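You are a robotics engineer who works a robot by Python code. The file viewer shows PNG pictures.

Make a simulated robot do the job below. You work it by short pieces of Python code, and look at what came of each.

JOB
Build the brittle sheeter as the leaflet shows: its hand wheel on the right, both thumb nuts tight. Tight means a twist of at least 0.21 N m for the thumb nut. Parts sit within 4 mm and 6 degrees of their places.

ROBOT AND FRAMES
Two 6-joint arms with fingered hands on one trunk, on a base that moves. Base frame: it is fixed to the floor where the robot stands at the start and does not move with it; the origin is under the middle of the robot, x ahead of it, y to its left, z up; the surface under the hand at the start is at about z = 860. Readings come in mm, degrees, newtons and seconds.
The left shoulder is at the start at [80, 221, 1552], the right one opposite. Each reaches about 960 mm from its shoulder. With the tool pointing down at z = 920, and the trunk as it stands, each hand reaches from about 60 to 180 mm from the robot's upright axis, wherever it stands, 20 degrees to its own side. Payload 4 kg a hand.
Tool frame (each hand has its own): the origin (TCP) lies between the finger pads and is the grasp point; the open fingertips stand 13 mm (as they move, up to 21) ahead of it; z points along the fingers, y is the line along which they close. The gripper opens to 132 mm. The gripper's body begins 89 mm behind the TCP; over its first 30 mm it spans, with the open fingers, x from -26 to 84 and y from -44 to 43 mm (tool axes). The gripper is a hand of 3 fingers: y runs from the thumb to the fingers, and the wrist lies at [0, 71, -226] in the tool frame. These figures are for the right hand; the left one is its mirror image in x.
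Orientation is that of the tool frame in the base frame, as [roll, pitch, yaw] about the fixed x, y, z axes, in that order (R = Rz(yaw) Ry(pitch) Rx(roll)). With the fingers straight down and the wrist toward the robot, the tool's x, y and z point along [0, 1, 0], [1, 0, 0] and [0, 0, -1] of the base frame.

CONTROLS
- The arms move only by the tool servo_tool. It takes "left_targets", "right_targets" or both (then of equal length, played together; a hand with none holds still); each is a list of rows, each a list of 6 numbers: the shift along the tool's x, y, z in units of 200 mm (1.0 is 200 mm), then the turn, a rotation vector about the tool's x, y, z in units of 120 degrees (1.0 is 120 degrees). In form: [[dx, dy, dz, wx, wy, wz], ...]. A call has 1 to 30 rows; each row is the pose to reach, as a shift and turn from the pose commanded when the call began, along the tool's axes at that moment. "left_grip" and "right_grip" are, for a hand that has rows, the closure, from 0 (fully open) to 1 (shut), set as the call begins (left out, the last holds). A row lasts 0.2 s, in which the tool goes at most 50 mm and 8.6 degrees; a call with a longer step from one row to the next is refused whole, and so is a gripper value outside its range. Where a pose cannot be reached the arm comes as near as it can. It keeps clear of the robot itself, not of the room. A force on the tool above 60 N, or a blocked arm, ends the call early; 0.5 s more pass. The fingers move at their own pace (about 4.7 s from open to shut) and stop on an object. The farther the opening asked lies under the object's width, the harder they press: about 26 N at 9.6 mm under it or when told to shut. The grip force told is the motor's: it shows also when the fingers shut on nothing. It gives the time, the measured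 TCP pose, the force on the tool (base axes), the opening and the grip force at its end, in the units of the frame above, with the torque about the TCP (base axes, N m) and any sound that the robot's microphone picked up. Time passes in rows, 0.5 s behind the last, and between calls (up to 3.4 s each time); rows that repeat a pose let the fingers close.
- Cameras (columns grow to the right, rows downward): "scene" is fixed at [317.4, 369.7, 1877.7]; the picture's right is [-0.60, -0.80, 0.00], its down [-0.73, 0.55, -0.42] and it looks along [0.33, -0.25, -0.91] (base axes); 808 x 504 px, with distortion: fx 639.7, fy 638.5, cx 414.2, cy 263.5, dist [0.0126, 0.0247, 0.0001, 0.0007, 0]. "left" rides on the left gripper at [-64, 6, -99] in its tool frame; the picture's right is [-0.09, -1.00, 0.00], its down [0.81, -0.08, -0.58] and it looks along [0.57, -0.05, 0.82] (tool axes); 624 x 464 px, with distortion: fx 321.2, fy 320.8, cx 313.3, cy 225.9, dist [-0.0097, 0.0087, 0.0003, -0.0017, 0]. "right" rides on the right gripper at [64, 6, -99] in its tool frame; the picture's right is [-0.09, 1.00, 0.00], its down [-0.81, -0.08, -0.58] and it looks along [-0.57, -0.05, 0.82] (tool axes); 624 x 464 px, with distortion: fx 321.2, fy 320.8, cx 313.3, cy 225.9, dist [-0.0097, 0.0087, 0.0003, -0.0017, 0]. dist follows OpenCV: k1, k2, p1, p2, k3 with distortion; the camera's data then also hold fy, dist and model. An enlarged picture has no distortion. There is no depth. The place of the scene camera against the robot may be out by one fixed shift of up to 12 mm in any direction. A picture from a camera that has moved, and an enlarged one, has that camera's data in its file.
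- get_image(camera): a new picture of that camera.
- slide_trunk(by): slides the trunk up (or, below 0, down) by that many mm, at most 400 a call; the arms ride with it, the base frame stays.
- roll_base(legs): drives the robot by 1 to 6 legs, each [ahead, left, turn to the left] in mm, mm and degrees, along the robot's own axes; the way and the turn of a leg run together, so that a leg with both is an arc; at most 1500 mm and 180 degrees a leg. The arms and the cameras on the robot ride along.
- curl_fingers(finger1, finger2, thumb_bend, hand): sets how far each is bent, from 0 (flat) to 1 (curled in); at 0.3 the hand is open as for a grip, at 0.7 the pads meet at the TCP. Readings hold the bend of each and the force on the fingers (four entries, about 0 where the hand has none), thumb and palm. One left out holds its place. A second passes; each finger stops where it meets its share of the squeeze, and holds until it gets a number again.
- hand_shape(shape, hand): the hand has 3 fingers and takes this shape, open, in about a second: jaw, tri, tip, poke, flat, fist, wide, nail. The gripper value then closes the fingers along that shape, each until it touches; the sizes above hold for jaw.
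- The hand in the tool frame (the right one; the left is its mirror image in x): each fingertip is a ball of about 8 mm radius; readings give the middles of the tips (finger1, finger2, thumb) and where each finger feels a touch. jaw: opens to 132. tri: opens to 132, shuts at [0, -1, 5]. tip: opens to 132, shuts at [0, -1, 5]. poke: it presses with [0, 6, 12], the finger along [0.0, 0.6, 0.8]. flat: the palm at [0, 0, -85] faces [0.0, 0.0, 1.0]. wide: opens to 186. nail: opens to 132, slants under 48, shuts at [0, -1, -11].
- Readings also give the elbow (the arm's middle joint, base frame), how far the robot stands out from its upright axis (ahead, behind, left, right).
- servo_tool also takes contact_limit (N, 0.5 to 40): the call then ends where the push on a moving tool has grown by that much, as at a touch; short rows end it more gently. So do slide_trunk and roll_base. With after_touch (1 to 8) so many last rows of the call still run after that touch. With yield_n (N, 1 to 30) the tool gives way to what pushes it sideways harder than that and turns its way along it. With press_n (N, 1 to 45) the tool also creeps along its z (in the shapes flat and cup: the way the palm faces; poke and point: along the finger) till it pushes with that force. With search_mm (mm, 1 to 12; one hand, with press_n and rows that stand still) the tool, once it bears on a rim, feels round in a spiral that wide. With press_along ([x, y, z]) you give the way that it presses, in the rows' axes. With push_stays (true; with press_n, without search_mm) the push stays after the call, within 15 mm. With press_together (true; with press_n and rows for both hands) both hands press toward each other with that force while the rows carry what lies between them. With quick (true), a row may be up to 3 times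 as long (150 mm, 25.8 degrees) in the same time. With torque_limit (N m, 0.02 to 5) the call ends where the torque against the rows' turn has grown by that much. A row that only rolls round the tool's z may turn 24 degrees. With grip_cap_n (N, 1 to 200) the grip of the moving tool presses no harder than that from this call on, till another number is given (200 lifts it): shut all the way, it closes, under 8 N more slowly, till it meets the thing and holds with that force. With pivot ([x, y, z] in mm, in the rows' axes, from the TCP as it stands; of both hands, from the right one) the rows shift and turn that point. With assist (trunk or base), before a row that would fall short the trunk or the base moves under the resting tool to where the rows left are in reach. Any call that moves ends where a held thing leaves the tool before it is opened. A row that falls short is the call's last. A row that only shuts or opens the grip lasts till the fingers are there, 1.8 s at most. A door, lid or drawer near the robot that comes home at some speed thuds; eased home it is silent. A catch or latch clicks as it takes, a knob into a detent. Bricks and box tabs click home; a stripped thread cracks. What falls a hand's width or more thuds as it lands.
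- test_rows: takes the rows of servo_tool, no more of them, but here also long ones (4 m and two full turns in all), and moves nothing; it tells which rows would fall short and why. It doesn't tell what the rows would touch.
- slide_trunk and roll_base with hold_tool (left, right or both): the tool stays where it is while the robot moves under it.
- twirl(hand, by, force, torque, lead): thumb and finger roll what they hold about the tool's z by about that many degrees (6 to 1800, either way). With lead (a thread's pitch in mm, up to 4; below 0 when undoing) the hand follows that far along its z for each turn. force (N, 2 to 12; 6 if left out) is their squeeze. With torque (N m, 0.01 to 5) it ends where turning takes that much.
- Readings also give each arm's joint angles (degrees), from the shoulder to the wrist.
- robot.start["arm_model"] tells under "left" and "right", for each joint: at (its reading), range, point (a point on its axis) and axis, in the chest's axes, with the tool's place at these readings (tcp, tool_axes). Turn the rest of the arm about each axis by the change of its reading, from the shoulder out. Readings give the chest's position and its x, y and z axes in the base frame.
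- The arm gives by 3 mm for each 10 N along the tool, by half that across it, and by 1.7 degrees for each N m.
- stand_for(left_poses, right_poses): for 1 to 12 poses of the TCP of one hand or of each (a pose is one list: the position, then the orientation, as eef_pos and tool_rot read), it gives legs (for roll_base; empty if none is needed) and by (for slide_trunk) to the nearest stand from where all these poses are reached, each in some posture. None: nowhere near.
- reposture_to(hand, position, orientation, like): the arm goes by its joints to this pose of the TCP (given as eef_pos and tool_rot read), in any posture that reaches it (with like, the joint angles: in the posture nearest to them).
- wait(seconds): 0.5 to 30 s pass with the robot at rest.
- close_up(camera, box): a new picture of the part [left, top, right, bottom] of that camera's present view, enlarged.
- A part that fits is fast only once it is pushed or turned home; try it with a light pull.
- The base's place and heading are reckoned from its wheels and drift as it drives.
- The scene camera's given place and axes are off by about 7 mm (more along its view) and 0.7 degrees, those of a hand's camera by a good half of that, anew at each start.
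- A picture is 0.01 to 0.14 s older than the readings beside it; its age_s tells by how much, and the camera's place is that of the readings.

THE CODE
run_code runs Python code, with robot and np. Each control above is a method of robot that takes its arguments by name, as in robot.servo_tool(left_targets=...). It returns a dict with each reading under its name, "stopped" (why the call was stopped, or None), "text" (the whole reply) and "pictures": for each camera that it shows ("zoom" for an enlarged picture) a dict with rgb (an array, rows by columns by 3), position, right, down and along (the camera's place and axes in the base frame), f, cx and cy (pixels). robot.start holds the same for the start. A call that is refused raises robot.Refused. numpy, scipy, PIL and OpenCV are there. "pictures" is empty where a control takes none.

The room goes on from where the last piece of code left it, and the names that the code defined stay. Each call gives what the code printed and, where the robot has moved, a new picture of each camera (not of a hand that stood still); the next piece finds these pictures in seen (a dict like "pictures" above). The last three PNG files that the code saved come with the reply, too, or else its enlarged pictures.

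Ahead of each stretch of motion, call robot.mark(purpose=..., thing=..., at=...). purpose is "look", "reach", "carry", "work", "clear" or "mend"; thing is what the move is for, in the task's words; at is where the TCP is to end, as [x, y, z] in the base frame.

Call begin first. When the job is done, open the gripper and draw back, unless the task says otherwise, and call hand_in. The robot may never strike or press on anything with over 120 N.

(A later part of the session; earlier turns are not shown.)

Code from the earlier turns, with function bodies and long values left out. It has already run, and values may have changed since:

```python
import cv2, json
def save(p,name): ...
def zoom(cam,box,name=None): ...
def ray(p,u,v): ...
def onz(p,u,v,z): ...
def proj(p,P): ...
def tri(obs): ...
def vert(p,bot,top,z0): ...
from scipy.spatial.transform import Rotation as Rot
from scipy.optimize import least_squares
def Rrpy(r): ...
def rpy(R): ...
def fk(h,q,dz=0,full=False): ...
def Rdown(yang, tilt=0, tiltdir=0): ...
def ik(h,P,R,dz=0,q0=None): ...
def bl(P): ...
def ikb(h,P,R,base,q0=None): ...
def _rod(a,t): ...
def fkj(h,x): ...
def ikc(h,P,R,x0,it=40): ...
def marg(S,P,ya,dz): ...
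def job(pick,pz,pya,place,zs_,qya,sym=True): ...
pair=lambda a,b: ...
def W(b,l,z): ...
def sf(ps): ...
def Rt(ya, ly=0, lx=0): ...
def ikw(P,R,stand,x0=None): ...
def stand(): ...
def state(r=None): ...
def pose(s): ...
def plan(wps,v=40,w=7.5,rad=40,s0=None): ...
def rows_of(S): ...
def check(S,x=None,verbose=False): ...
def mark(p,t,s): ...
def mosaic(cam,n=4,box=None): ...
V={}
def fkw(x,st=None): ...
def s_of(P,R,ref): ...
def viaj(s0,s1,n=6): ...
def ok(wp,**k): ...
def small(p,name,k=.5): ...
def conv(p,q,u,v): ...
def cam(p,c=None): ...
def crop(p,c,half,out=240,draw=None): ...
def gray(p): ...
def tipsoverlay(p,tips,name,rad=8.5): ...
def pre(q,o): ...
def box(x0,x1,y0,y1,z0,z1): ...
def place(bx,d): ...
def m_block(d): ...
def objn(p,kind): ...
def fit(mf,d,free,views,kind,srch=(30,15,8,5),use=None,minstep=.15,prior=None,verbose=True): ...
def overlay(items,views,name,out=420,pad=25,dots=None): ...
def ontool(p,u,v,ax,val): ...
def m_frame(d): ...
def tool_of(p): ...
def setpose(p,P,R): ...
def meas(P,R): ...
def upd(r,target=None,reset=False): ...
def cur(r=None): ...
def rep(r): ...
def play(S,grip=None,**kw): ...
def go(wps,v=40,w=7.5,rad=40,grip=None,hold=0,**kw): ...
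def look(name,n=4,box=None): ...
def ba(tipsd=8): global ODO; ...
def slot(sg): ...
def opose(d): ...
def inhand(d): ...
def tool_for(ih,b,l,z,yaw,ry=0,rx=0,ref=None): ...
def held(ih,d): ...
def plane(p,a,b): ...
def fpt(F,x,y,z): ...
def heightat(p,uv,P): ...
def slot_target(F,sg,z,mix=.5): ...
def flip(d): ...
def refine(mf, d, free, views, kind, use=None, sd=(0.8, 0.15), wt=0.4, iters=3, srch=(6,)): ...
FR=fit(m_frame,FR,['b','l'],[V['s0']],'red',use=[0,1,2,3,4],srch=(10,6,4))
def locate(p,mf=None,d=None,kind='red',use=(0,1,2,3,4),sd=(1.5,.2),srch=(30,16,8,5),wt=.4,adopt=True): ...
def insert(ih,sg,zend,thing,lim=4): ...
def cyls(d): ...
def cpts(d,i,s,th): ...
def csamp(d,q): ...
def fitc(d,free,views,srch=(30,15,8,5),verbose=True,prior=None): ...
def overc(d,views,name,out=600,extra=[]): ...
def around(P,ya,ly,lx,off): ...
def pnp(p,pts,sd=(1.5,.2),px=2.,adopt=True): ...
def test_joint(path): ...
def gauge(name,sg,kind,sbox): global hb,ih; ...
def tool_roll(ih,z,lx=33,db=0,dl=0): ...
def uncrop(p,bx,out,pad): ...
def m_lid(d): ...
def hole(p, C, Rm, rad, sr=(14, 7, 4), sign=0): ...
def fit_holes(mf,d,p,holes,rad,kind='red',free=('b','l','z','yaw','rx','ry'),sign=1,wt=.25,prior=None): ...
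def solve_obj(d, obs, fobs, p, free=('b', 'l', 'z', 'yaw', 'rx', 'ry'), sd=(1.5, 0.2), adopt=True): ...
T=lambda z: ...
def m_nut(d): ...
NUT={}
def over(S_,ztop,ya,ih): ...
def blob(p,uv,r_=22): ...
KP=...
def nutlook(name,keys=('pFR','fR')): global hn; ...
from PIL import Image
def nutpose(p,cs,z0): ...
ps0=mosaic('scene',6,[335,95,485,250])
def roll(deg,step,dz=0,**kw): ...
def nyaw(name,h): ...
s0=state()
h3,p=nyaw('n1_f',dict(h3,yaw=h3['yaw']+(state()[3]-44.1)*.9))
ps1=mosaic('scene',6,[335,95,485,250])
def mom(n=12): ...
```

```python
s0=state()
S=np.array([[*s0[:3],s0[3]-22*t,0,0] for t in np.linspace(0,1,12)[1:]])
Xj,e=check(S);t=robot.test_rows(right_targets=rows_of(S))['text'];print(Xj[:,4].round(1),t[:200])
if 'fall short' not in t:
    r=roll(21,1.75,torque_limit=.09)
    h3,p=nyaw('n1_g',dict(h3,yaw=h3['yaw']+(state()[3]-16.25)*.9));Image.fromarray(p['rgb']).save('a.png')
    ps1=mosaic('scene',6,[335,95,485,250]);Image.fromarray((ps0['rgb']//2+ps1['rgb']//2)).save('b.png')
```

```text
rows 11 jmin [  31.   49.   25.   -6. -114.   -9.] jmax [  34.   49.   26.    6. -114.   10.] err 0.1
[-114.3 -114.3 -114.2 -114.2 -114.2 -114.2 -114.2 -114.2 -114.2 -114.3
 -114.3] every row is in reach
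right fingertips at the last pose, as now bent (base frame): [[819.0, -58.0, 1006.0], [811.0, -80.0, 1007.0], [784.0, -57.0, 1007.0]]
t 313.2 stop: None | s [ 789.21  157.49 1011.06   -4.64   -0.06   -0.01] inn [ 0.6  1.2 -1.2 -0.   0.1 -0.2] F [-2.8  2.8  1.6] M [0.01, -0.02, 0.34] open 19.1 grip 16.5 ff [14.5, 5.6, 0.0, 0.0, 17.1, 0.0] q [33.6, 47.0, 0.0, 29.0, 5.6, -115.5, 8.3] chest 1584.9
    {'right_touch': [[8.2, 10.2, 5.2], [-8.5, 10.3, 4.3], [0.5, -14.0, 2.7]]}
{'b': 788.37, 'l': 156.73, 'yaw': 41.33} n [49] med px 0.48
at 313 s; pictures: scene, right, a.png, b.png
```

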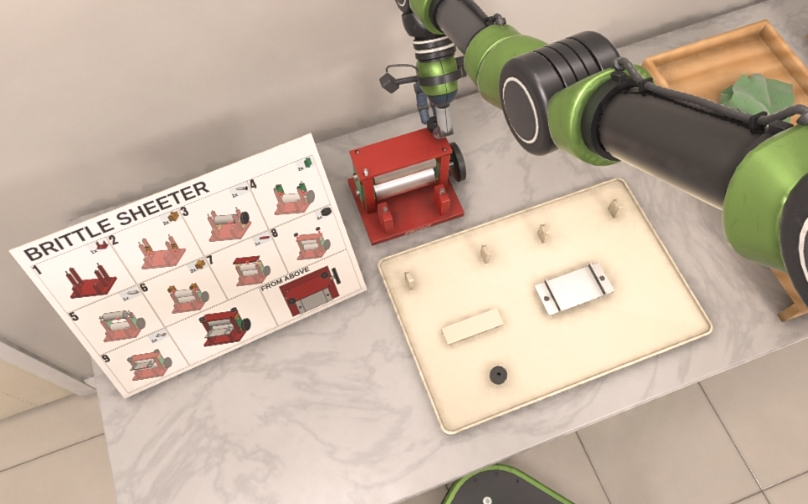

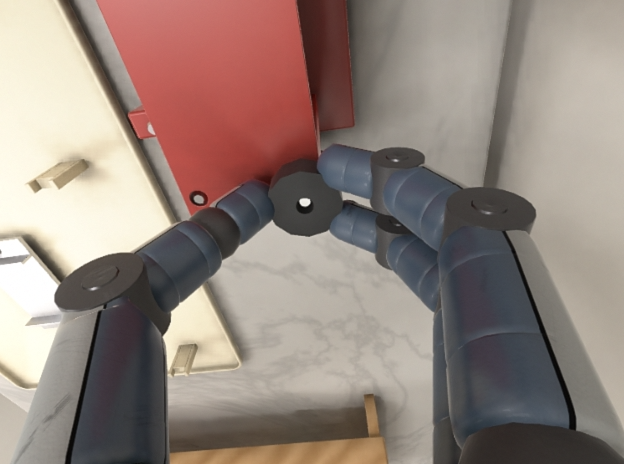

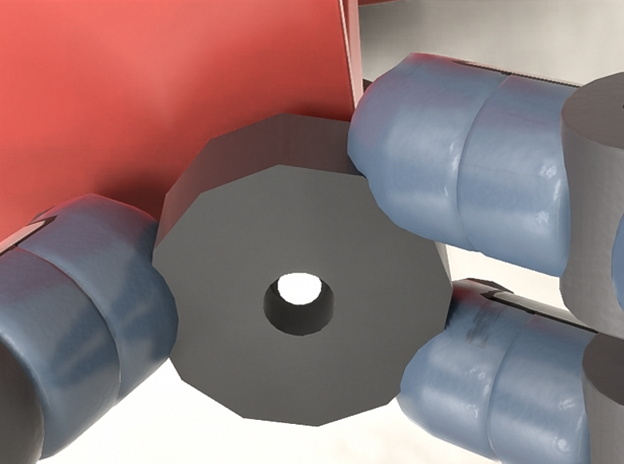

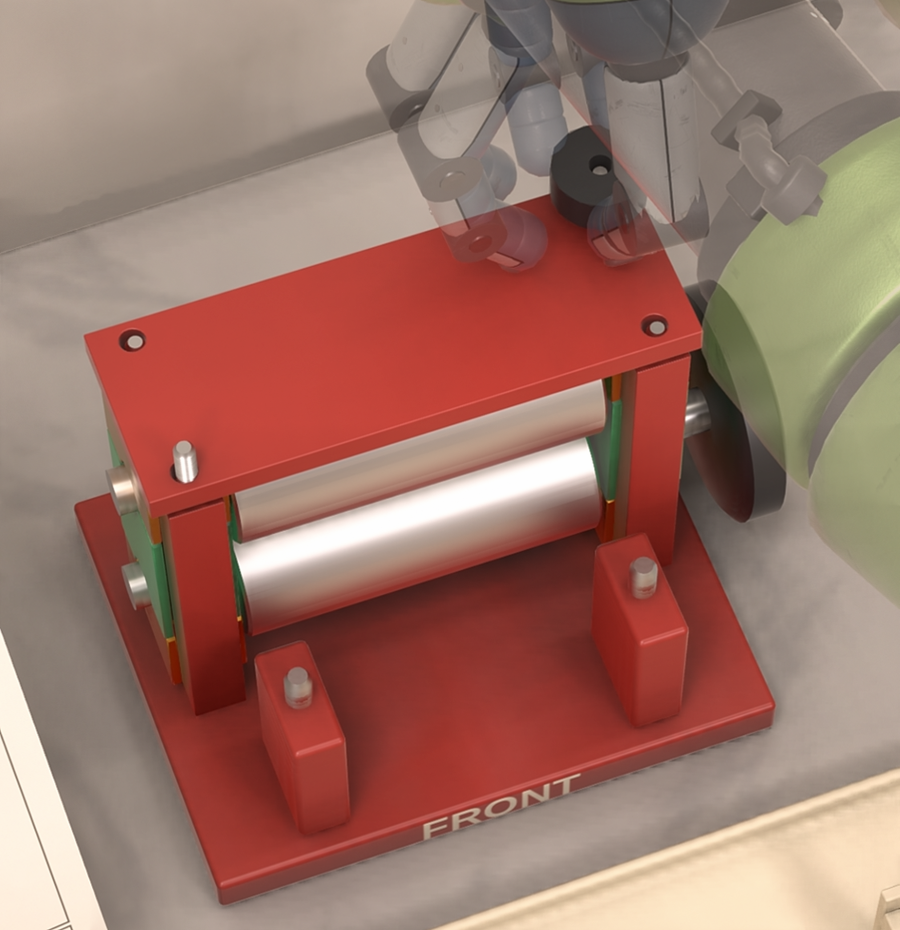

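```python
q=cam(ps1)
pk=dict(pBL=(135,342),pFR=(657,327),sFL=(183,448),fL=(297,677),fR=(645,567),sBR=(601,170))
for k,u in pk.items():
    print(k,bl(KP[k]).round(1),proj(q,KP[k])[0].round(1),u)
print(FR)
def shifted(P,x):
    c=np.array([FR['b'],FR['l'],0]);v=bl(P)-c;return W(*(Rot.from_euler('z',x[2],degrees=True).apply(v)+c+[x[0],x[1],0]))
s=least_squares(lambda x:np.concatenate([proj(q,shifted(KP[k],x))[0]-pk[k] for k in pk]),[0,0,0]);print(s.x,s.fun.round(1));shx=s.x
for k in pk: print(k,bl(shifted(KP[k],shx)).round(1))
print(NUT)
for wp in ([(786,158,1030,0,0,-3),(700,165,1040,45,0,0),(480,195,1000,140,0,0),(389.7,207.7,915,177,0,0)],
           [(786,158,1030,0,0,0),(720,165,1040,70,0,0),(480,195,1000,150,0,0),(389.7,207.7,915,177,0,0)],
           [(789,157.3,1013,40,0,0),(789,157.3,1035,65,0,0),(480,195,1020,155,0,0),(389.7,207.7,915,177,0,0)]):
    print(ok(wp,rad=[8,15,60],w=8.3))
```

```text
pBL [793.1 294.9 993.8] [129.  342.9] (135, 342)
pFR [746.9 159.1 993.8] [650.6 321. ] (657, 327)
sFL [ 748.1  295.3 1006.8] [180. 447.] (183, 448)
fL [709.6 279.3 937. ] [297.8 673.9] (297, 677)
fR [709.1 175.5 936.4] [640.3 558.4] (645, 567)
sBR [ 791.8  158.7 1006.8] [591.1 167. ] (601, 170)
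{'b': 769.97, 'l': np.float64(227.0083701362002), 'z': np.float64(873.6160865722744), 'yaw': -0.52, 'X': np.float64(22.496862799912513), 'Y': np.float64(68.1), 'pw': np.float64(15.457005693581825), 'pd': np.float64(12.753204599674456), 'H': np.float64(111.38391342772563), 'x0': 87, 'x1': np.float64(54.630033534709895), 'y1': np.float64(87.42654479838922), 'T': 10, 'fx': 60, 'fd': 36, 'fy': 52.5, 'fw': 16, 'fH': 50}
[-1.56 -1.16 -1.01] [-0.1  0.2 -0.   1.   0.2 -0.8  1.9 -1.3 -1.1 -1.7 -1.   2.9]
pBL [792.7 293.3 993.8]
pFR [744.1 158.4 993.8]
sFL [ 747.7  294.5 1006.8]
fL [709.  279.2 937. ]
fR [706.7 175.4 936.4]
sBR [ 789.1  157.2 1006.8]
{'N1': {'b': np.float64(534.8113658321666), 'l': np.float64(-27.262007997937783), 'z': np.float64(881.0565802695304), 'yaw': np.float64(5.515362007116523), 'D': np.float64(26.709032713474915), 'H': np.float64(12.056128925104943)}, 'N2': {'b': np.float64(389.737980941422), 'l': np.float64(207.71349717533812), 'z': np.float64(880.9488987642266), 'yaw': np.float64(-3.1905828359369193), 'D': np.float64(27.13130696452928), 'H': np.float64(15.383420281733043)}}
rows 24 jmin [ -13.  -36.   25.  -41. -131. -111.] jmax [ 33.  50. 119.   4. -56.   6.] err 0.1
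right hand would fall short: row 2, 3, 4, 5, 6, 7, 8, 9, 10, 11, 12, 13, 14, 15, 16, 17, 18, 19, 20, 21, 22, 23, 24 (row 2: joint 5 at its end (1 is at the shoulder); short by 15.0 mm and 6.0 degrees; another posture of the arm reaches the last pose; with assist the robot looks for a place from which the rows are in reach)
right fingertips at the last pose, as now bent (base frame): [[417.0, 90.0, 909.0], [423.0, 113.0, 910.0], [452.0, 90.0, 910.0]]
False
rows 24 jmin [ -13.  -36.   34.  -41. -126. -115.] jmax [ 33.  46. 120.   4. -56.   6.] err 0.0
right hand would fall short: row 1, 2, 3, 4, 5, 6, 7, 8, 9, 10, 11, 12, 13, 14, 15, 16, 17, 18, 19, 20, 21, 22, 23, 24 (row 1: joint 5 at its end (1 is at the shoulder); short by 11.0 mm and 2.0 degrees; another posture of the arm reaches the last pose; with assist the robot looks for a place from which the rows are in reach)
right fingertips at the last pose, as now bent (base frame): [[417.0, 90.0, 909.0], [423.0, 113.0, 910.0], [452.0, 90.0, 910.0]]
False
rows 25 jmin [ -13.  -36.   25.  -41. -115. -120.] jmax [ 33.  49. 123.   4. -56.   6.] err 0.1
right hand would fall short: row 25 (row 25: joint 5 at its end (1 is at the shoulder); short by 11.0 mm and 264.0 degrees; another posture of the arm reaches the last pose; with assist the robot looks for a place from which the rows are in reach)
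right fingertips at the last pose, as now bent (base frame): [[417.0, 90.0, 909.0], [423.0, 113.0, 910.0], [452.0, 90.0, 910.0]]
False
at 313 s; pictures: scene
```

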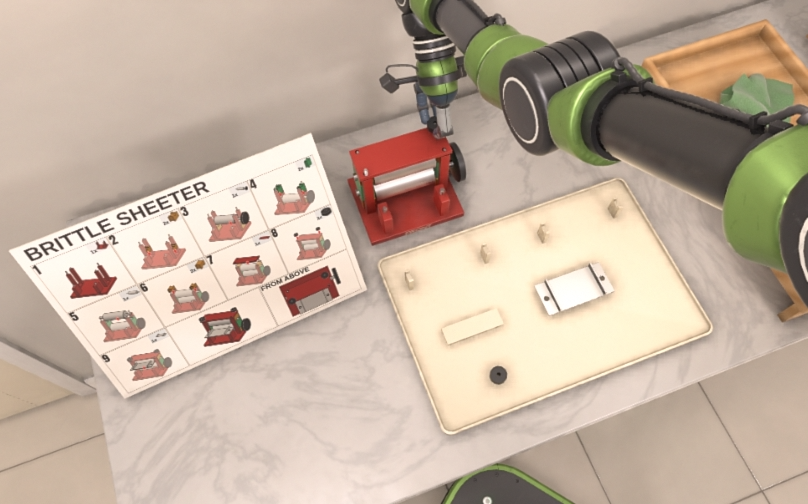

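```python
KP={k:shifted(v,shx) for k,v in KP.items()}
STUD={'BR':bl(KP['sBR']),'FL':bl(KP['sFL'])}
FR=dict(FR,b=FR['b']+shx[0],l=FR['l']+shx[1],yaw=FR['yaw']+shx[2])
wp=[(788.6,157.3,1012.5,42,0,0),(788,157.3,1042,72,0,0),(480,195,1020,155,0,0),(389.7,207.7,912,174,0,0)]
if ok(wp,rad=[8,15,60],w=8.3):
    mark('clear','thumb nut',wp[1])
    r=upd(robot.servo_tool(right_targets=[[0]*6],right_grip=.68));rep(r)
    if r['right_opening']>38:
        mark('reach','thumb nut',wp[-1]);r=go(wp,rad=[8,15,60],w=8.3)
        p=look('n2_a');n2=fit(m_nut,dict(NUT['N2'],D=26.9,H=12),['b','l','z','yaw'],[p],'dark',srch=(40,25,15,8,5),prior=dict(z=(881,1)));small(p,'a.png');print(state())
```

```text
rows 25 jmin [ -14.  -36.   25.  -41. -115. -120.] jmax [ 33.  49. 123.   4. -59.   6.] err 0.0
t 315.2 stop: None | s [ 789.12  157.39 1010.97   -4.64   -0.08    0.  ] inn [ 0.4 -0.9 -1.2 -0.1 -0.1  0.4] F [-0.4  0.8  0.6] M [0.0, -0.01, 0.03] open 41.8 grip 0.0 ff [0.0, 0.0, 0.0, 0.1, 0.0, 0.1] q [33.7, 46.8, 0.0, 29.5, 5.9, -115.6, 9.0] chest 1584.9
    {'left_mean force': [0.13, -0.07, 0.17], 'right_mean force': [-0.13, 0.9, 0.25]}
t 320.7 stop: None | s [389.87 208.22 912.45 173.93   0.03  -0.08] inn [1.  3.2 2.8 0.5 0.2 0.4] F [-0.4 -0.1  0.7] M [0.02, 0.0, -0.02] open 41.8 grip 0.0 ff [0.0, 0.0, 0.1, 0.1, 0.0, 0.1] q [-15.4, -35.9, 0.0, 111.9, -40.2, -59.4, -105.2] chest 1585.3
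{'b': 390.58, 'l': 206.4, 'z': 879.3, 'yaw': -2.19} n [126] med px 0.42
[389.68 208.57 912.55 173.88   0.06  -0.13]
at 321 s; pictures: scene, right, a.png
```

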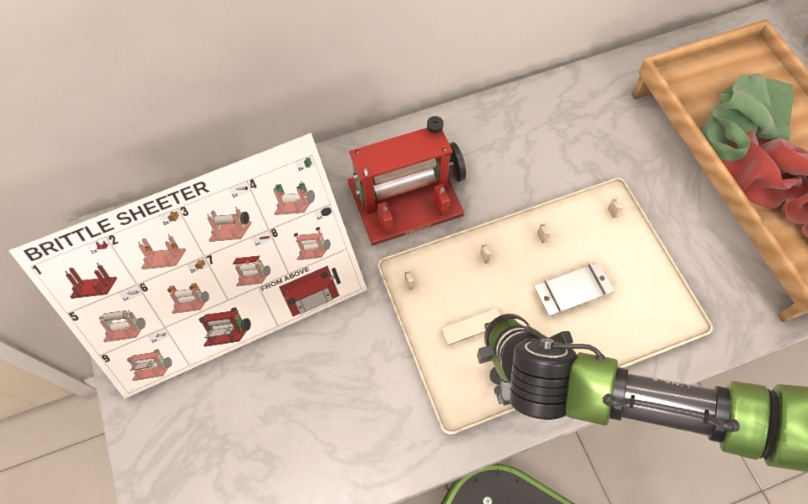

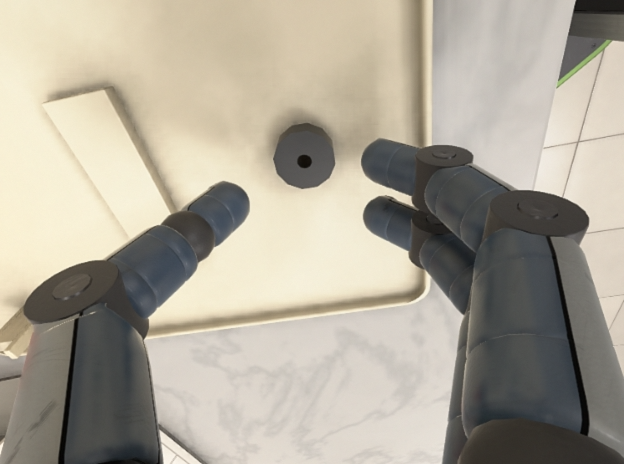

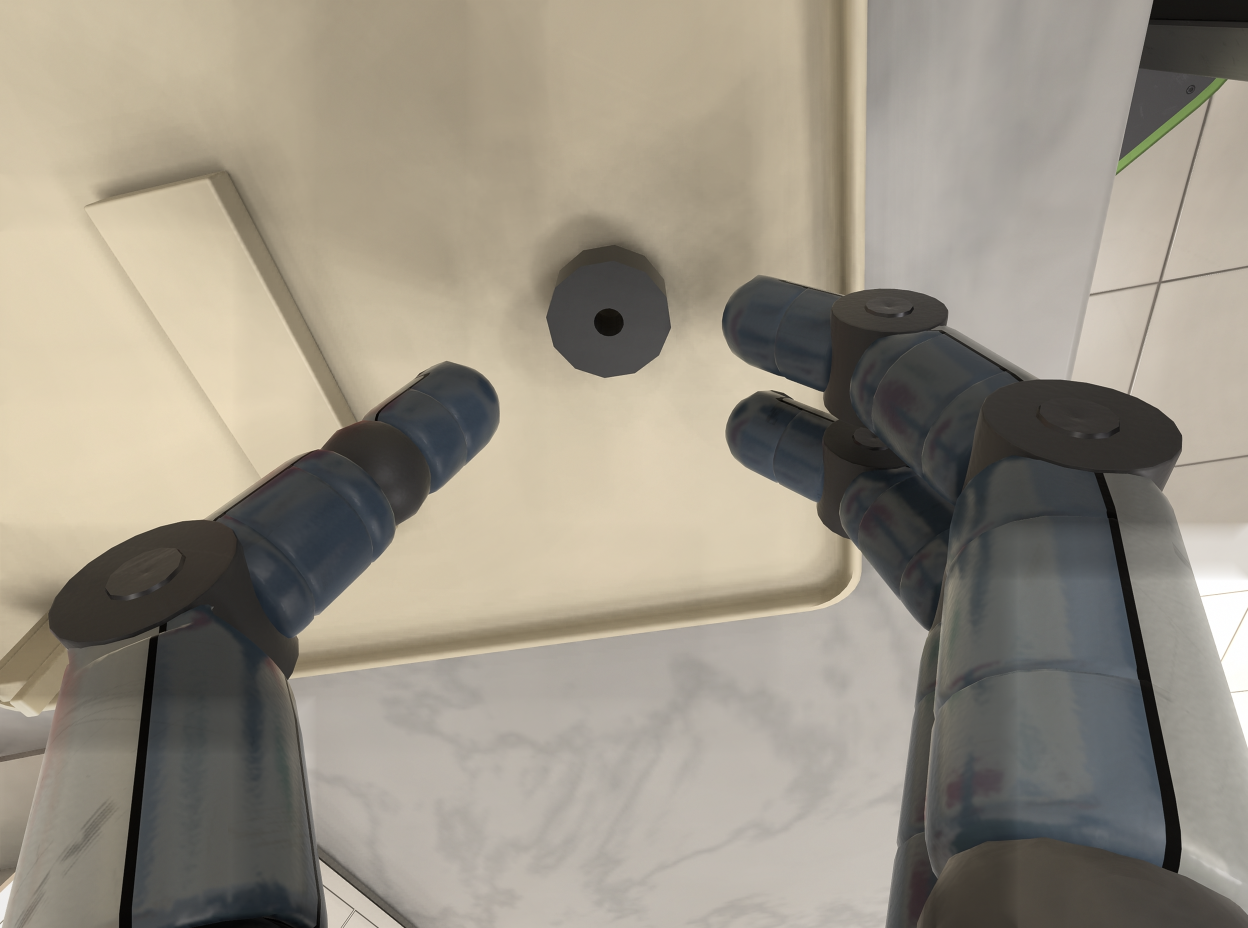

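```python
psA=mosaic('scene',6,[290,95,490,310]);Image.fromarray(psA['rgb']).save('b.png')
t=(390.6,206.1,879.8,178,0,0);mark('reach','thumb nut',t)
r=go([t],v=12)
r=upd(robot.servo_tool(right_targets=[[0]*6],right_grip=1.0,grip_cap_n=10));rep(r)
p=look('n2_b');hn=fit(m_nut,dict(n2,rx=0,ry=0),['b','l','yaw'],[p],'dark',srch=(25,15,8))
hn=fit_holes(m_nut,hn,p,[(0,0,0)],3.2,'dark',prior=dict(rx=(0,.7),ry=(0,.7)));ih=inhand(hn);print(ih[0]);small(p,'a.png')
```

```text
t 322.9 stop: None | s [390.58 206.56 879.62 177.91   0.02   0.  ] inn [-0.1  2.8 -1.1 -0.   0.1  0.5] F [-0.8 -1.4  1.2] M [-0.06, 0.08, 0.01] open 42.3 grip 0.1 ff [2.2, 0.0, 0.0, 0.0, 0.1, 0.0] q [-12.2, -34.5, 0.0, 104.9, -40.5, -50.8, -107.3] chest 1585.4
    {'right_touch': [[11.6, 28.5, 14.8], None, None]}
t 324.7 stop: None | s [390.71 206.83 879.43 177.84   0.01  -0.01] inn [ 0.9  1.9 -1.3  0.1 -0.   0.5] F [ 0.4 -0.3  0.9] M [0.0, 0.04, 0.01] open 19.3 grip 10.1 ff [5.5, 4.9, 0.1, 0.0, 9.6, 0.1] q [-11.8, -34.4, 0.0, 104.9, -40.5, -50.5, -107.7] chest 1585.3
    {'left_mean force': [-0.23, 0.04, -0.02], 'right_mean force': [-0.31, 0.02, 1.66], 'right_touch': [[7.5, 15.3, 7.1], [-7.4, 12.3, 5.3], [1.2, -10.3, 4.1]]}
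{'b': 389.74, 'l': 208.63, 'yaw': -2.18} n [54] med px 1.51
{'b': 388.96, 'l': 207.13, 'z': 881.63, 'yaw': -2.98, 'rx': 0.21, 'ry': -0.31} [([1249.4, 824.8], 3.29, 0.25)] [-3.5  0.4  0.3 -0.4]
[ 0.02  1.85 -2.2 ]
at 325 s; pictures: scene, right, b.png, a.png
```

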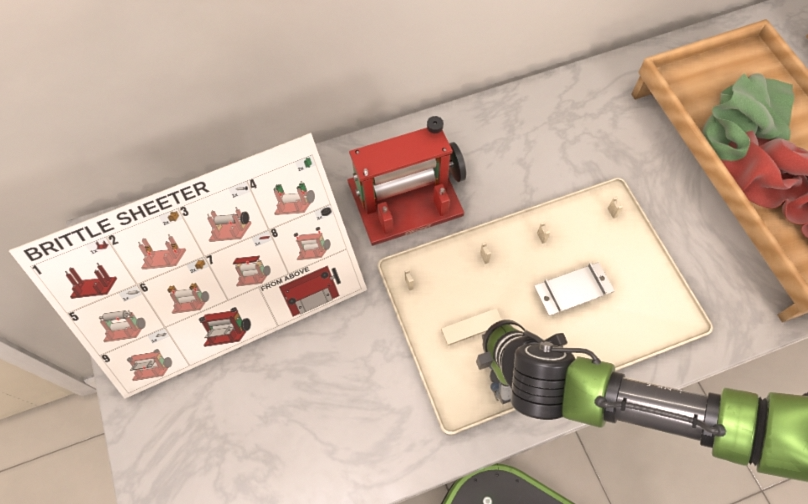

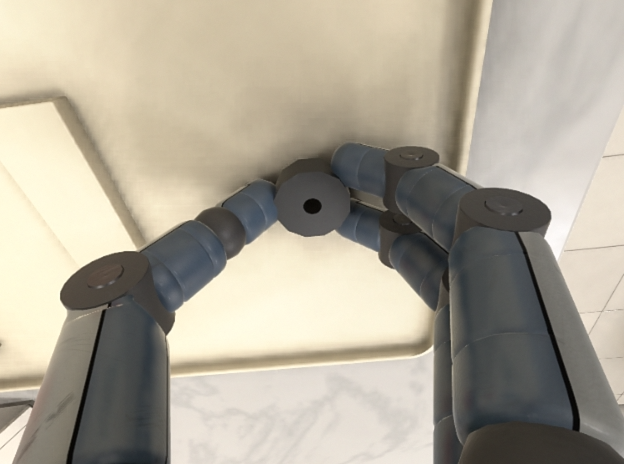

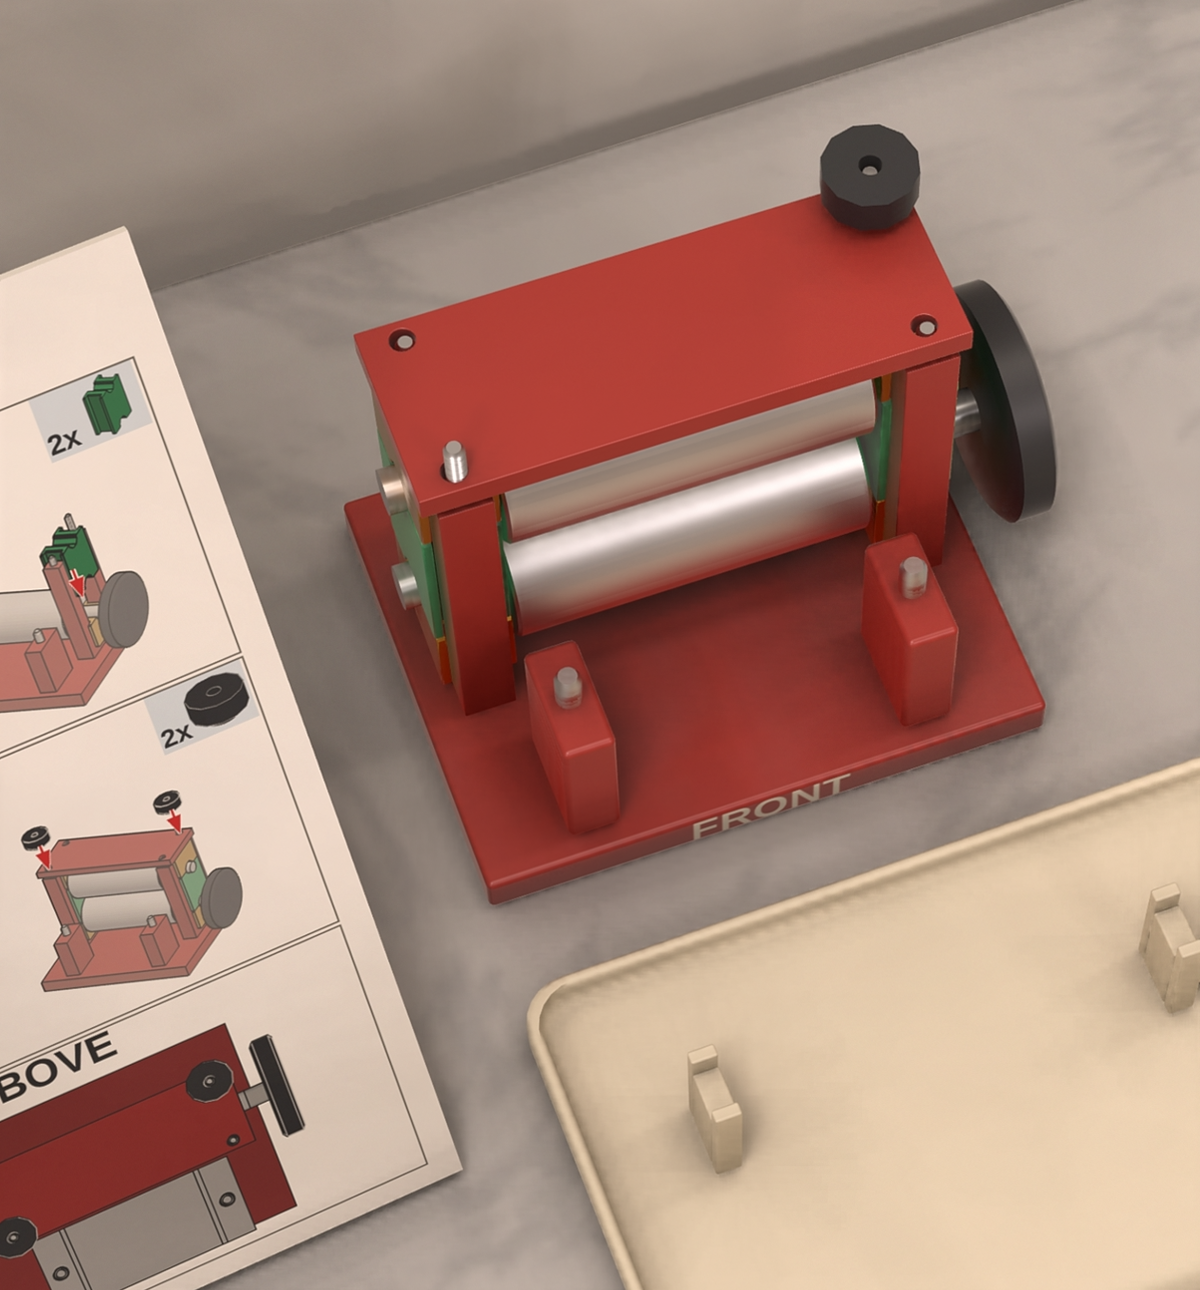

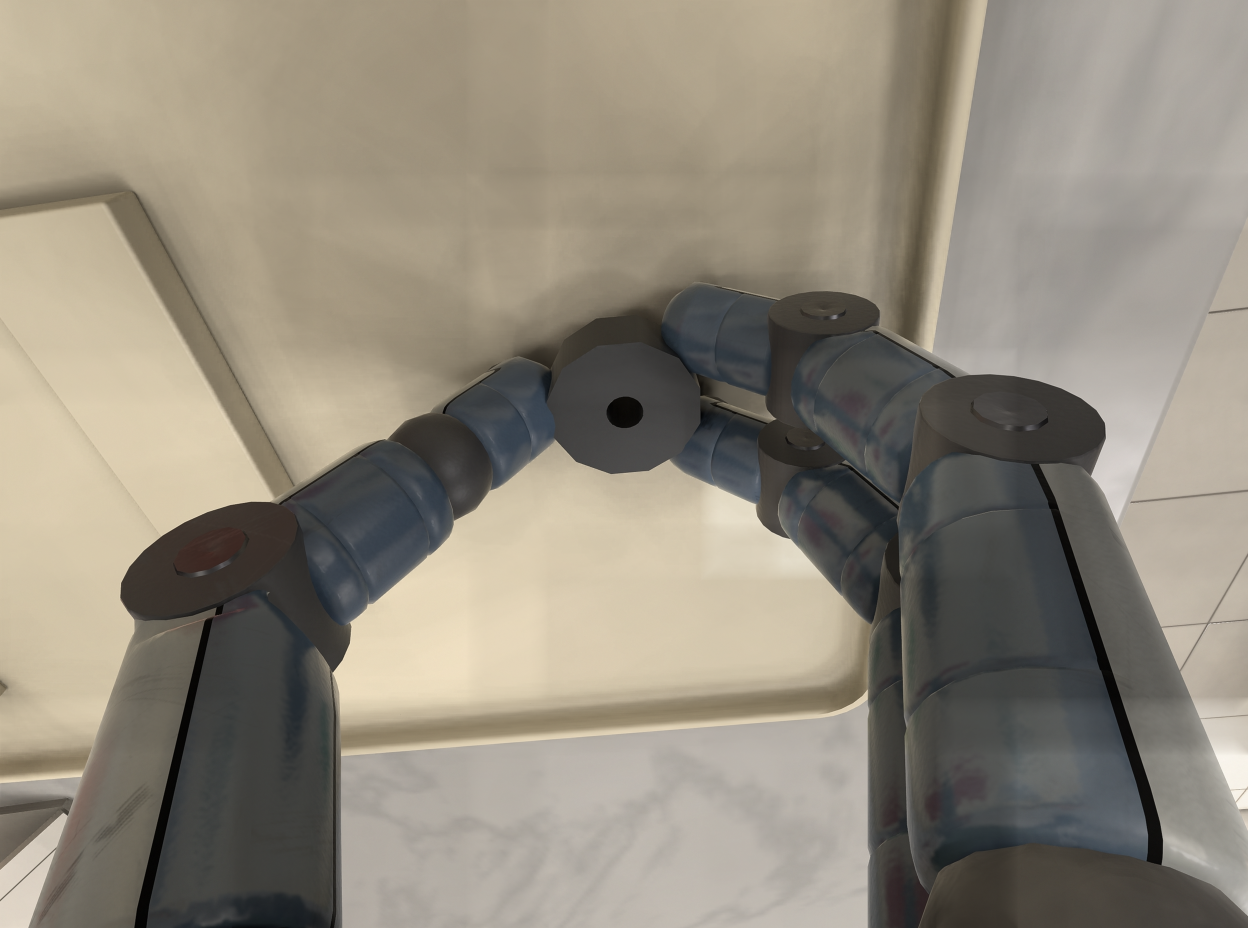

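```python
s0=state()
for ya in (195,190,185):
    t=over(STUD['FL'],1056,ya,ih)
    wp=[(s0[0]+2,s0[1],930,178,0,0),(600,262,1056,ya-3,0,0),t]
    if ok(wp,rad=[25,60]): break
else: raise Exception('no')
print(ya);mark('carry','thumb nut',t);r=go(wp,rad=[25,60])
p=look('n2_c');small(p,'a.png')
for k in KP: print(k,(proj(cam(p),KP[k])[0]/2).round(1))
print((proj(cam(p),[W(620,354,886),W(688,359,1006),W(757,364,1127)])/2).round(0))
```

```text
rows 13 jmin [ -12.  -36.   89.  -39.  -69. -174.] jmax [  17.   15.  119.   -4.  -53. -110.] err 0.1
right hand would fall short: row 13 (row 13: joint 6 at its end (1 is at the shoulder); short by 16.0 mm and 1.0 degrees; no clear posture reaches the last pose from here; it does with the base 71.0 mm ahead and 71.0 to the left; it does with the tool turned by [0.0, -15.0, 0.0] degrees about the base axes; with assist the robot looks for a place from which the rows are in reach)
right fingertips at the last pose, as now bent (base frame): [[784.0, 68.0, 1048.0], [786.0, 91.0, 1048.0], [819.0, 79.0, 1050.0]]
rows 13 jmin [ -12.  -36.   89.  -39.  -70. -168.] jmax [  16.   15.  119.   -8.  -53. -110.] err 0.0
190
t 327.9 stop: None | s [ 754.94  293.14 1051.6   189.55    0.1     0.1 ] inn [ 5.4 -1.7 -2.2 -0.1  0.1  0.5] F [-0.4 -0.  -0.3] M [-0.01, 0.0, -0.02] open 19.4 grip 10.2 ff [4.6, 5.3, 0.1, 0.0, 10.0, 0.1] q [16.5, 15.3, 0.0, 88.7, -7.7, -64.6, -168.3] chest 1585.1
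    {'right_touch': [[7.3, 13.9, 5.3], [-7.7, 11.5, 5.2], [1.1, -10.9, 4.0]]}
pFR [ 746.8 -645.7]
pBL [463.9 279.7]
fR [ 854.9 -283. ]
fL [760.  191.8]
sBR [ 387.2 -806.9]
sFL [640.9 315.7]
[[ 901.  350.]
 [ 819.  526.]
 [ 561. 1068.]]
at 328 s; pictures: scene, right, a.png
```

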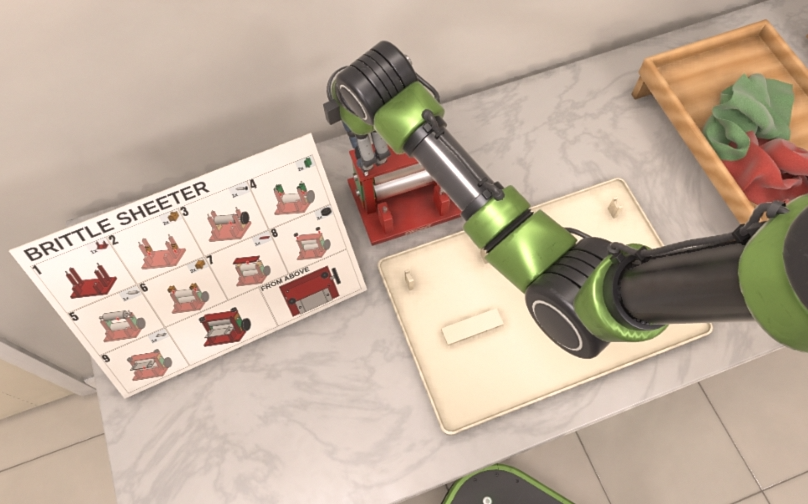

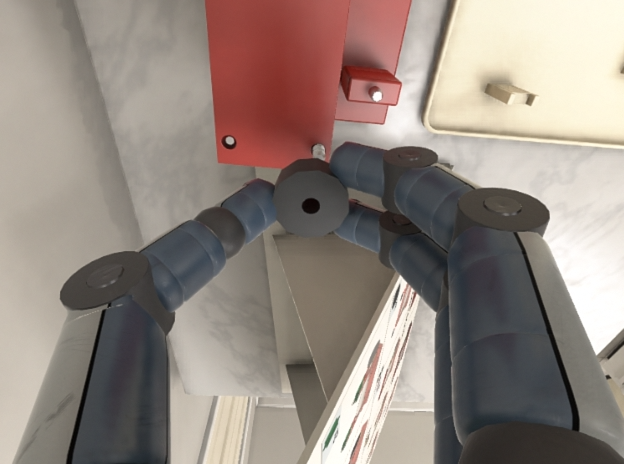

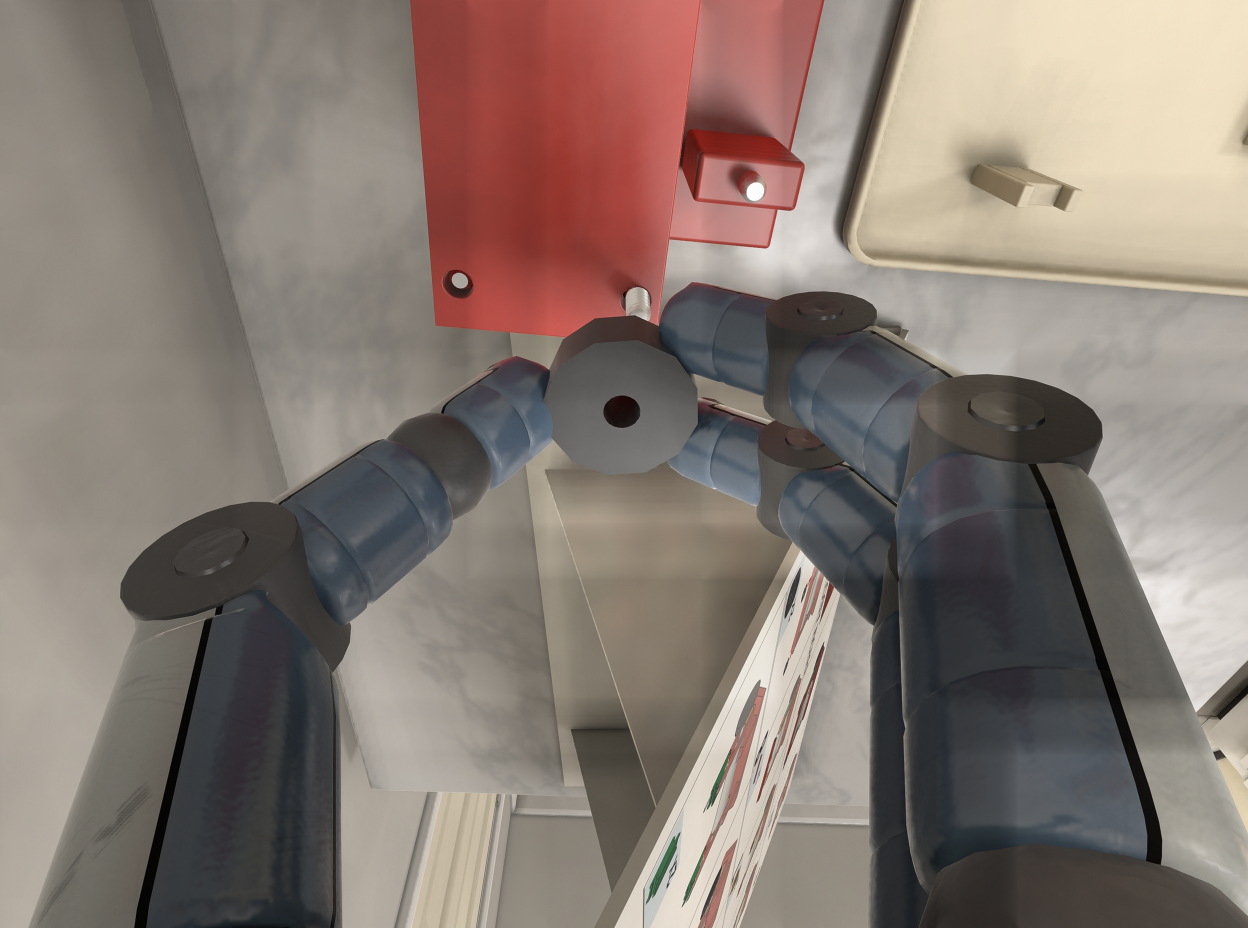

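```python
print(r['text'][-520:])
p=V['n2_c'];pts=[(KP['pBL'],blob(p,(918,561),30)),(KP['fL'],blob(p,(1511,382),30))];print(pts)
pnp(p,pts);print(state())
def plane(p,a,b):
    o,d1=ray(p,*a);_,d2=ray(p,*b);n=np.cross(d1,d2);n/=np.linalg.norm(n);return n,n@o
n1,c1=plane(p,(800*2,553*2),(615*2,928*2));n2_,c2=plane(psA,(127,237),(462,1170))
LE=[]
for z in (900,950,1000,1030,1050,1070,1100,1127):
    P=np.linalg.solve([n1,n2_,[0,0,1]],[c1,c2,z]);LE.append(bl(P));print(bl(P).round(1),'dist',np.linalg.norm(bl(P)[:2]-STUD['FL'][:2]).round(1),proj(cam(psA),P)[0].round(0))
hn=fit(m_nut,held(ih,hn),['b','l','yaw'],[p],'dark',srch=(15,8),verbose=False)
hn=fit_holes(m_nut,hn,p,[(0,0,0)],3.2,'dark',prior=dict(rx=(0,.7),ry=(0,.7)));print(inhand(hn)[0])
im,A=crop(p,(1276,606),60,600)
for z in (995,1000,1006.8):
    u=A@np.r_[proj(cam(p),W(*STUD['FL'][:2],z))[0],1];cv2.circle(im,tuple(u.astype(int).tolist()),3,(0,0,255),-1)
Image.fromarray(im).save('a.png')
```

```text
1.8, 16.2, 6.2], [0.4, -17.5, 3.7]]
right_touch: [[7.3, 13.9, 5.3], [-7.7, 11.5, 5.2], [1.1, -10.9, 4.0]]
right_joint angles: [16.5, 15.3, 0.0, 88.7, -7.7, -64.6, -168.3]
right_elbow: [392.2, 54.7, 1232.7]
right joints allow a turn about the tool's z of: [110.0, 0.0]
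trunk travel left (down, up): [-838.0, 2.0]
robot x, y, heading: [99.8, 219.0, 21.4]
stands out: [769.0, 290.0, 465.0, 469.0]
chest position: [106.9, 222.5, 1585.1]
chest axes: [[0.9326, 0.361, -0.003], [-0.361, 0.9326, -0.0002], [0.0027, 0.0013, 1.0]]
[(array([842.69,  65.67, 993.8 ]), array([919.3 , 560.84])), (array([758.26,  74.99, 936.99]), array([1510.15,  382.84]))]
pnp [-1.13 -0.32  0.47  0.03  0.09 -0.08] [-0.3 -0.6  0.7  0.8]
[ 753.01  293.12 1052.81  189.52    0.05    0.18]
[634.2 371.2 900. ] dist 137.0 [ 359. 1067.]
[662.8 373.9 950. ] dist 116.2 [297. 905.]
[ 691.4  376.6 1000. ] dist 99.5 [231. 732.]
[ 708.6  378.2 1030. ] dist 92.4 [189. 623.]
[ 720.   379.3 1050. ] dist 89.2 [161. 547.]
[ 731.4  380.4 1070. ] dist 87.4 [131. 469.]
[ 748.6  382.  1100. ] dist 87.5 [ 84. 347.]
[ 764.   383.4 1127. ] dist 90.4 [ 41. 233.]
{'b': 751.49, 'l': 292.49, 'z': 1055.82, 'yaw': 8.21, 'rx': 0.51, 'ry': -0.7} [([1243.3, 823.5], 3.31, 0.22)] [-0.4  3.3  0.7 -1. ]
[ 0.37  1.61 -3.01]
at 328 s; pictures: a.png
```

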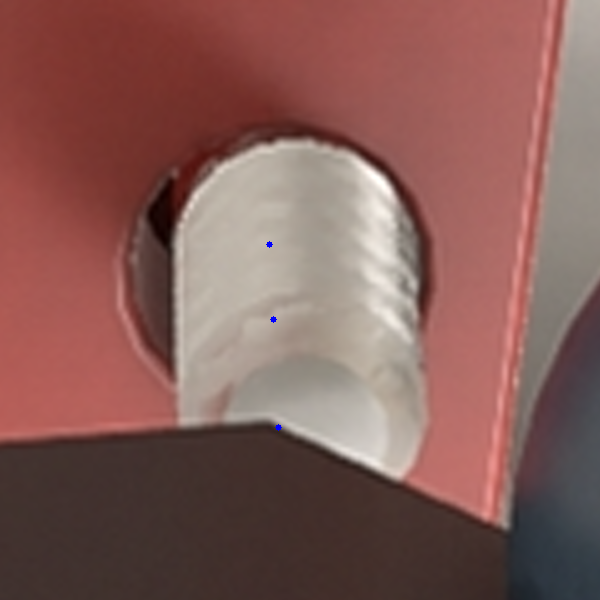

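```python
n1,c1=plane(cam(p),(800*2,553*2),(615*2,928*2));n2_,c2=plane(cam(psA),(127,237),(462,1170))
LE=[]
u=np.linalg.solve(A[:,:2],np.array([306,433])-A[:,2]);KP['sFL']=onz(cam(p),*u,1006.8);STUD['FL']=bl(KP['sFL']);print(STUD)
for z in (900,950,1000,1030,1050,1060,1070,1100,1127):
    P=np.linalg.solve([n1,n2_,[0,0,1]],[c1,c2,z]);LE.append(bl(P));print(bl(P).round(1),'dist',np.linalg.norm(bl(P)[:2]-STUD['FL'][:2]).round(1),proj(cam(psA),P)[0].round(0))
# finger knuckle extents in the tool frame
for nm,px in (('n1_c',[(1188,440,22),(50,605,10)]),('n2_c',[(1101,432,22),(121,590,10)])):
    q=cam(V[nm]);P,R=V[nm]['tool']
    for u_,v_,x_ in px:
        o,d=ray(q,2*u_,2*v_);o=R.T@(o-P);d=R.T@d;print(nm,(o+d*(x_-o[0])/d[0]).round(1))
```

```text
{'BR': array([ 789.08,  157.17, 1006.8 ]), 'FL': array([ 747.06,  294.63, 1006.8 ])}
[626.8 354.2 900. ] dist 134.2 [ 426. 1069.]
[655.8 356.5 950. ] dist 110.3 [367. 906.]
[ 684.7  358.8 1000. ] dist 89.5 [305. 731.]
[ 702.   360.2 1030. ] dist 79.5 [265. 621.]
[ 713.6  361.1 1050. ] dist 74.4 [237. 544.]
[ 719.4  361.6 1060. ] dist 72.5 [223. 505.]
[ 725.2  362.1 1070. ] dist 70.9 [209. 465.]
[ 742.5  363.4 1100. ] dist 69.0 [165. 343.]
[ 758.1  364.7 1127. ] dist 70.9 [124. 228.]
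n1_c [ 22.   56.6 -51.7]
n1_c [ 10.  -63.4 -50. ]
n2_c [ 22.   50.2 -49.3]
n2_c [ 10.  -55.9 -48.4]
at 328 s; pictures: none, as the robot has not moved
```

```python
ih=(np.array([.15,1.5,-2.5]),ih[1])
t=over(STUD['FL'],1029,183,ih);mark('carry','thumb nut',t);r=go([t],v=12)
p=nutlook('n2_d',('pBL','fL'));small(p,'a.png');print(state(),inhand(hn)[0],STUD['FL'])
S=np.array([[*STUD['FL'][:2],1015,y,0,0] for y in range(183,30,-10)]);Xj,e=check(S);print(np.c_[S[:,3],Xj].round(0))
```

```text
t 329.2 stop: None | s [ 748.35  294.98 1026.52  183.01   -0.     -0.01] inn [-2.4  1.5  0.3  0.1 -0.  -0.1] F [-0.2  0.  -0.6] M [0.02, -0.01, 0.03] open 19.4 grip 10.1 ff [4.5, 5.4, 0.1, 0.1, 10.0, 0.0] q [15.1, 14.1, 0.0, 85.9, -13.3, -62.0, -159.1] chest 1585.1
    {'right_touch': [[7.0, 14.1, 5.1], [-8.1, 11.9, 5.2], [0.9, -10.7, 4.2]]}
pnp [-1.94  0.97  0.66  0.01  0.05  0.01] [ 0.1  0.2  0.4 -0. ]
{'b': 744.66, 'l': 295.19, 'z': 1030.59, 'yaw': -0.5, 'rx': 1.23, 'ry': -0.11} [([1243.2, 823.5], 3.31, 0.24)] [-1.4  2.   1.8 -0.2]
[ 746.18  295.98 1027.27  183.04   -0.02    0.04] [ 0.71  1.56 -3.32] [ 747.06  294.63 1006.8 ]
rows 16 jmin [  10.   15.   38.  -40. -120. -158.] jmax [ 16.  43.  83.  -9. -60. -13.] err 0.0
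[[ 183.   15.   15.   83.  -14.  -60. -158.]
 [ 173.   14.   16.   82.  -21.  -64. -146.]
 [ 163.   13.   17.   80.  -28.  -68. -134.]
 [ 153.   12.   18.   78.  -32.  -73. -124.]
 [ 143.   11.   20.   75.  -36.  -78. -114.]
 [ 133.   10.   22.   72.  -39.  -84. -105.]
 [ 123.   10.   24.   69.  -40.  -89.  -97.]
 [ 113.   10.   27.   65.  -40.  -94.  -88.]
 [ 103.   10.   29.   62.  -39. -100.  -80.]
 [  93.   11.   31.   58.  -38. -104.  -71.]
 [  83.   11.   34.   54.  -35. -109.  -62.]
 [  73.   12.   36.   50.  -31. -112.  -53.]
 [  63.   13.   38.   46.  -26. -115.  -43.]
 [  53.   14.   40.   43.  -21. -117.  -33.]
 [  43.   15.   42.   40.  -15. -119.  -23.]
 [  33.   16.   43.   38.   -9. -120.  -13.]]
at 329 s; pictures: scene, right, a.png
```

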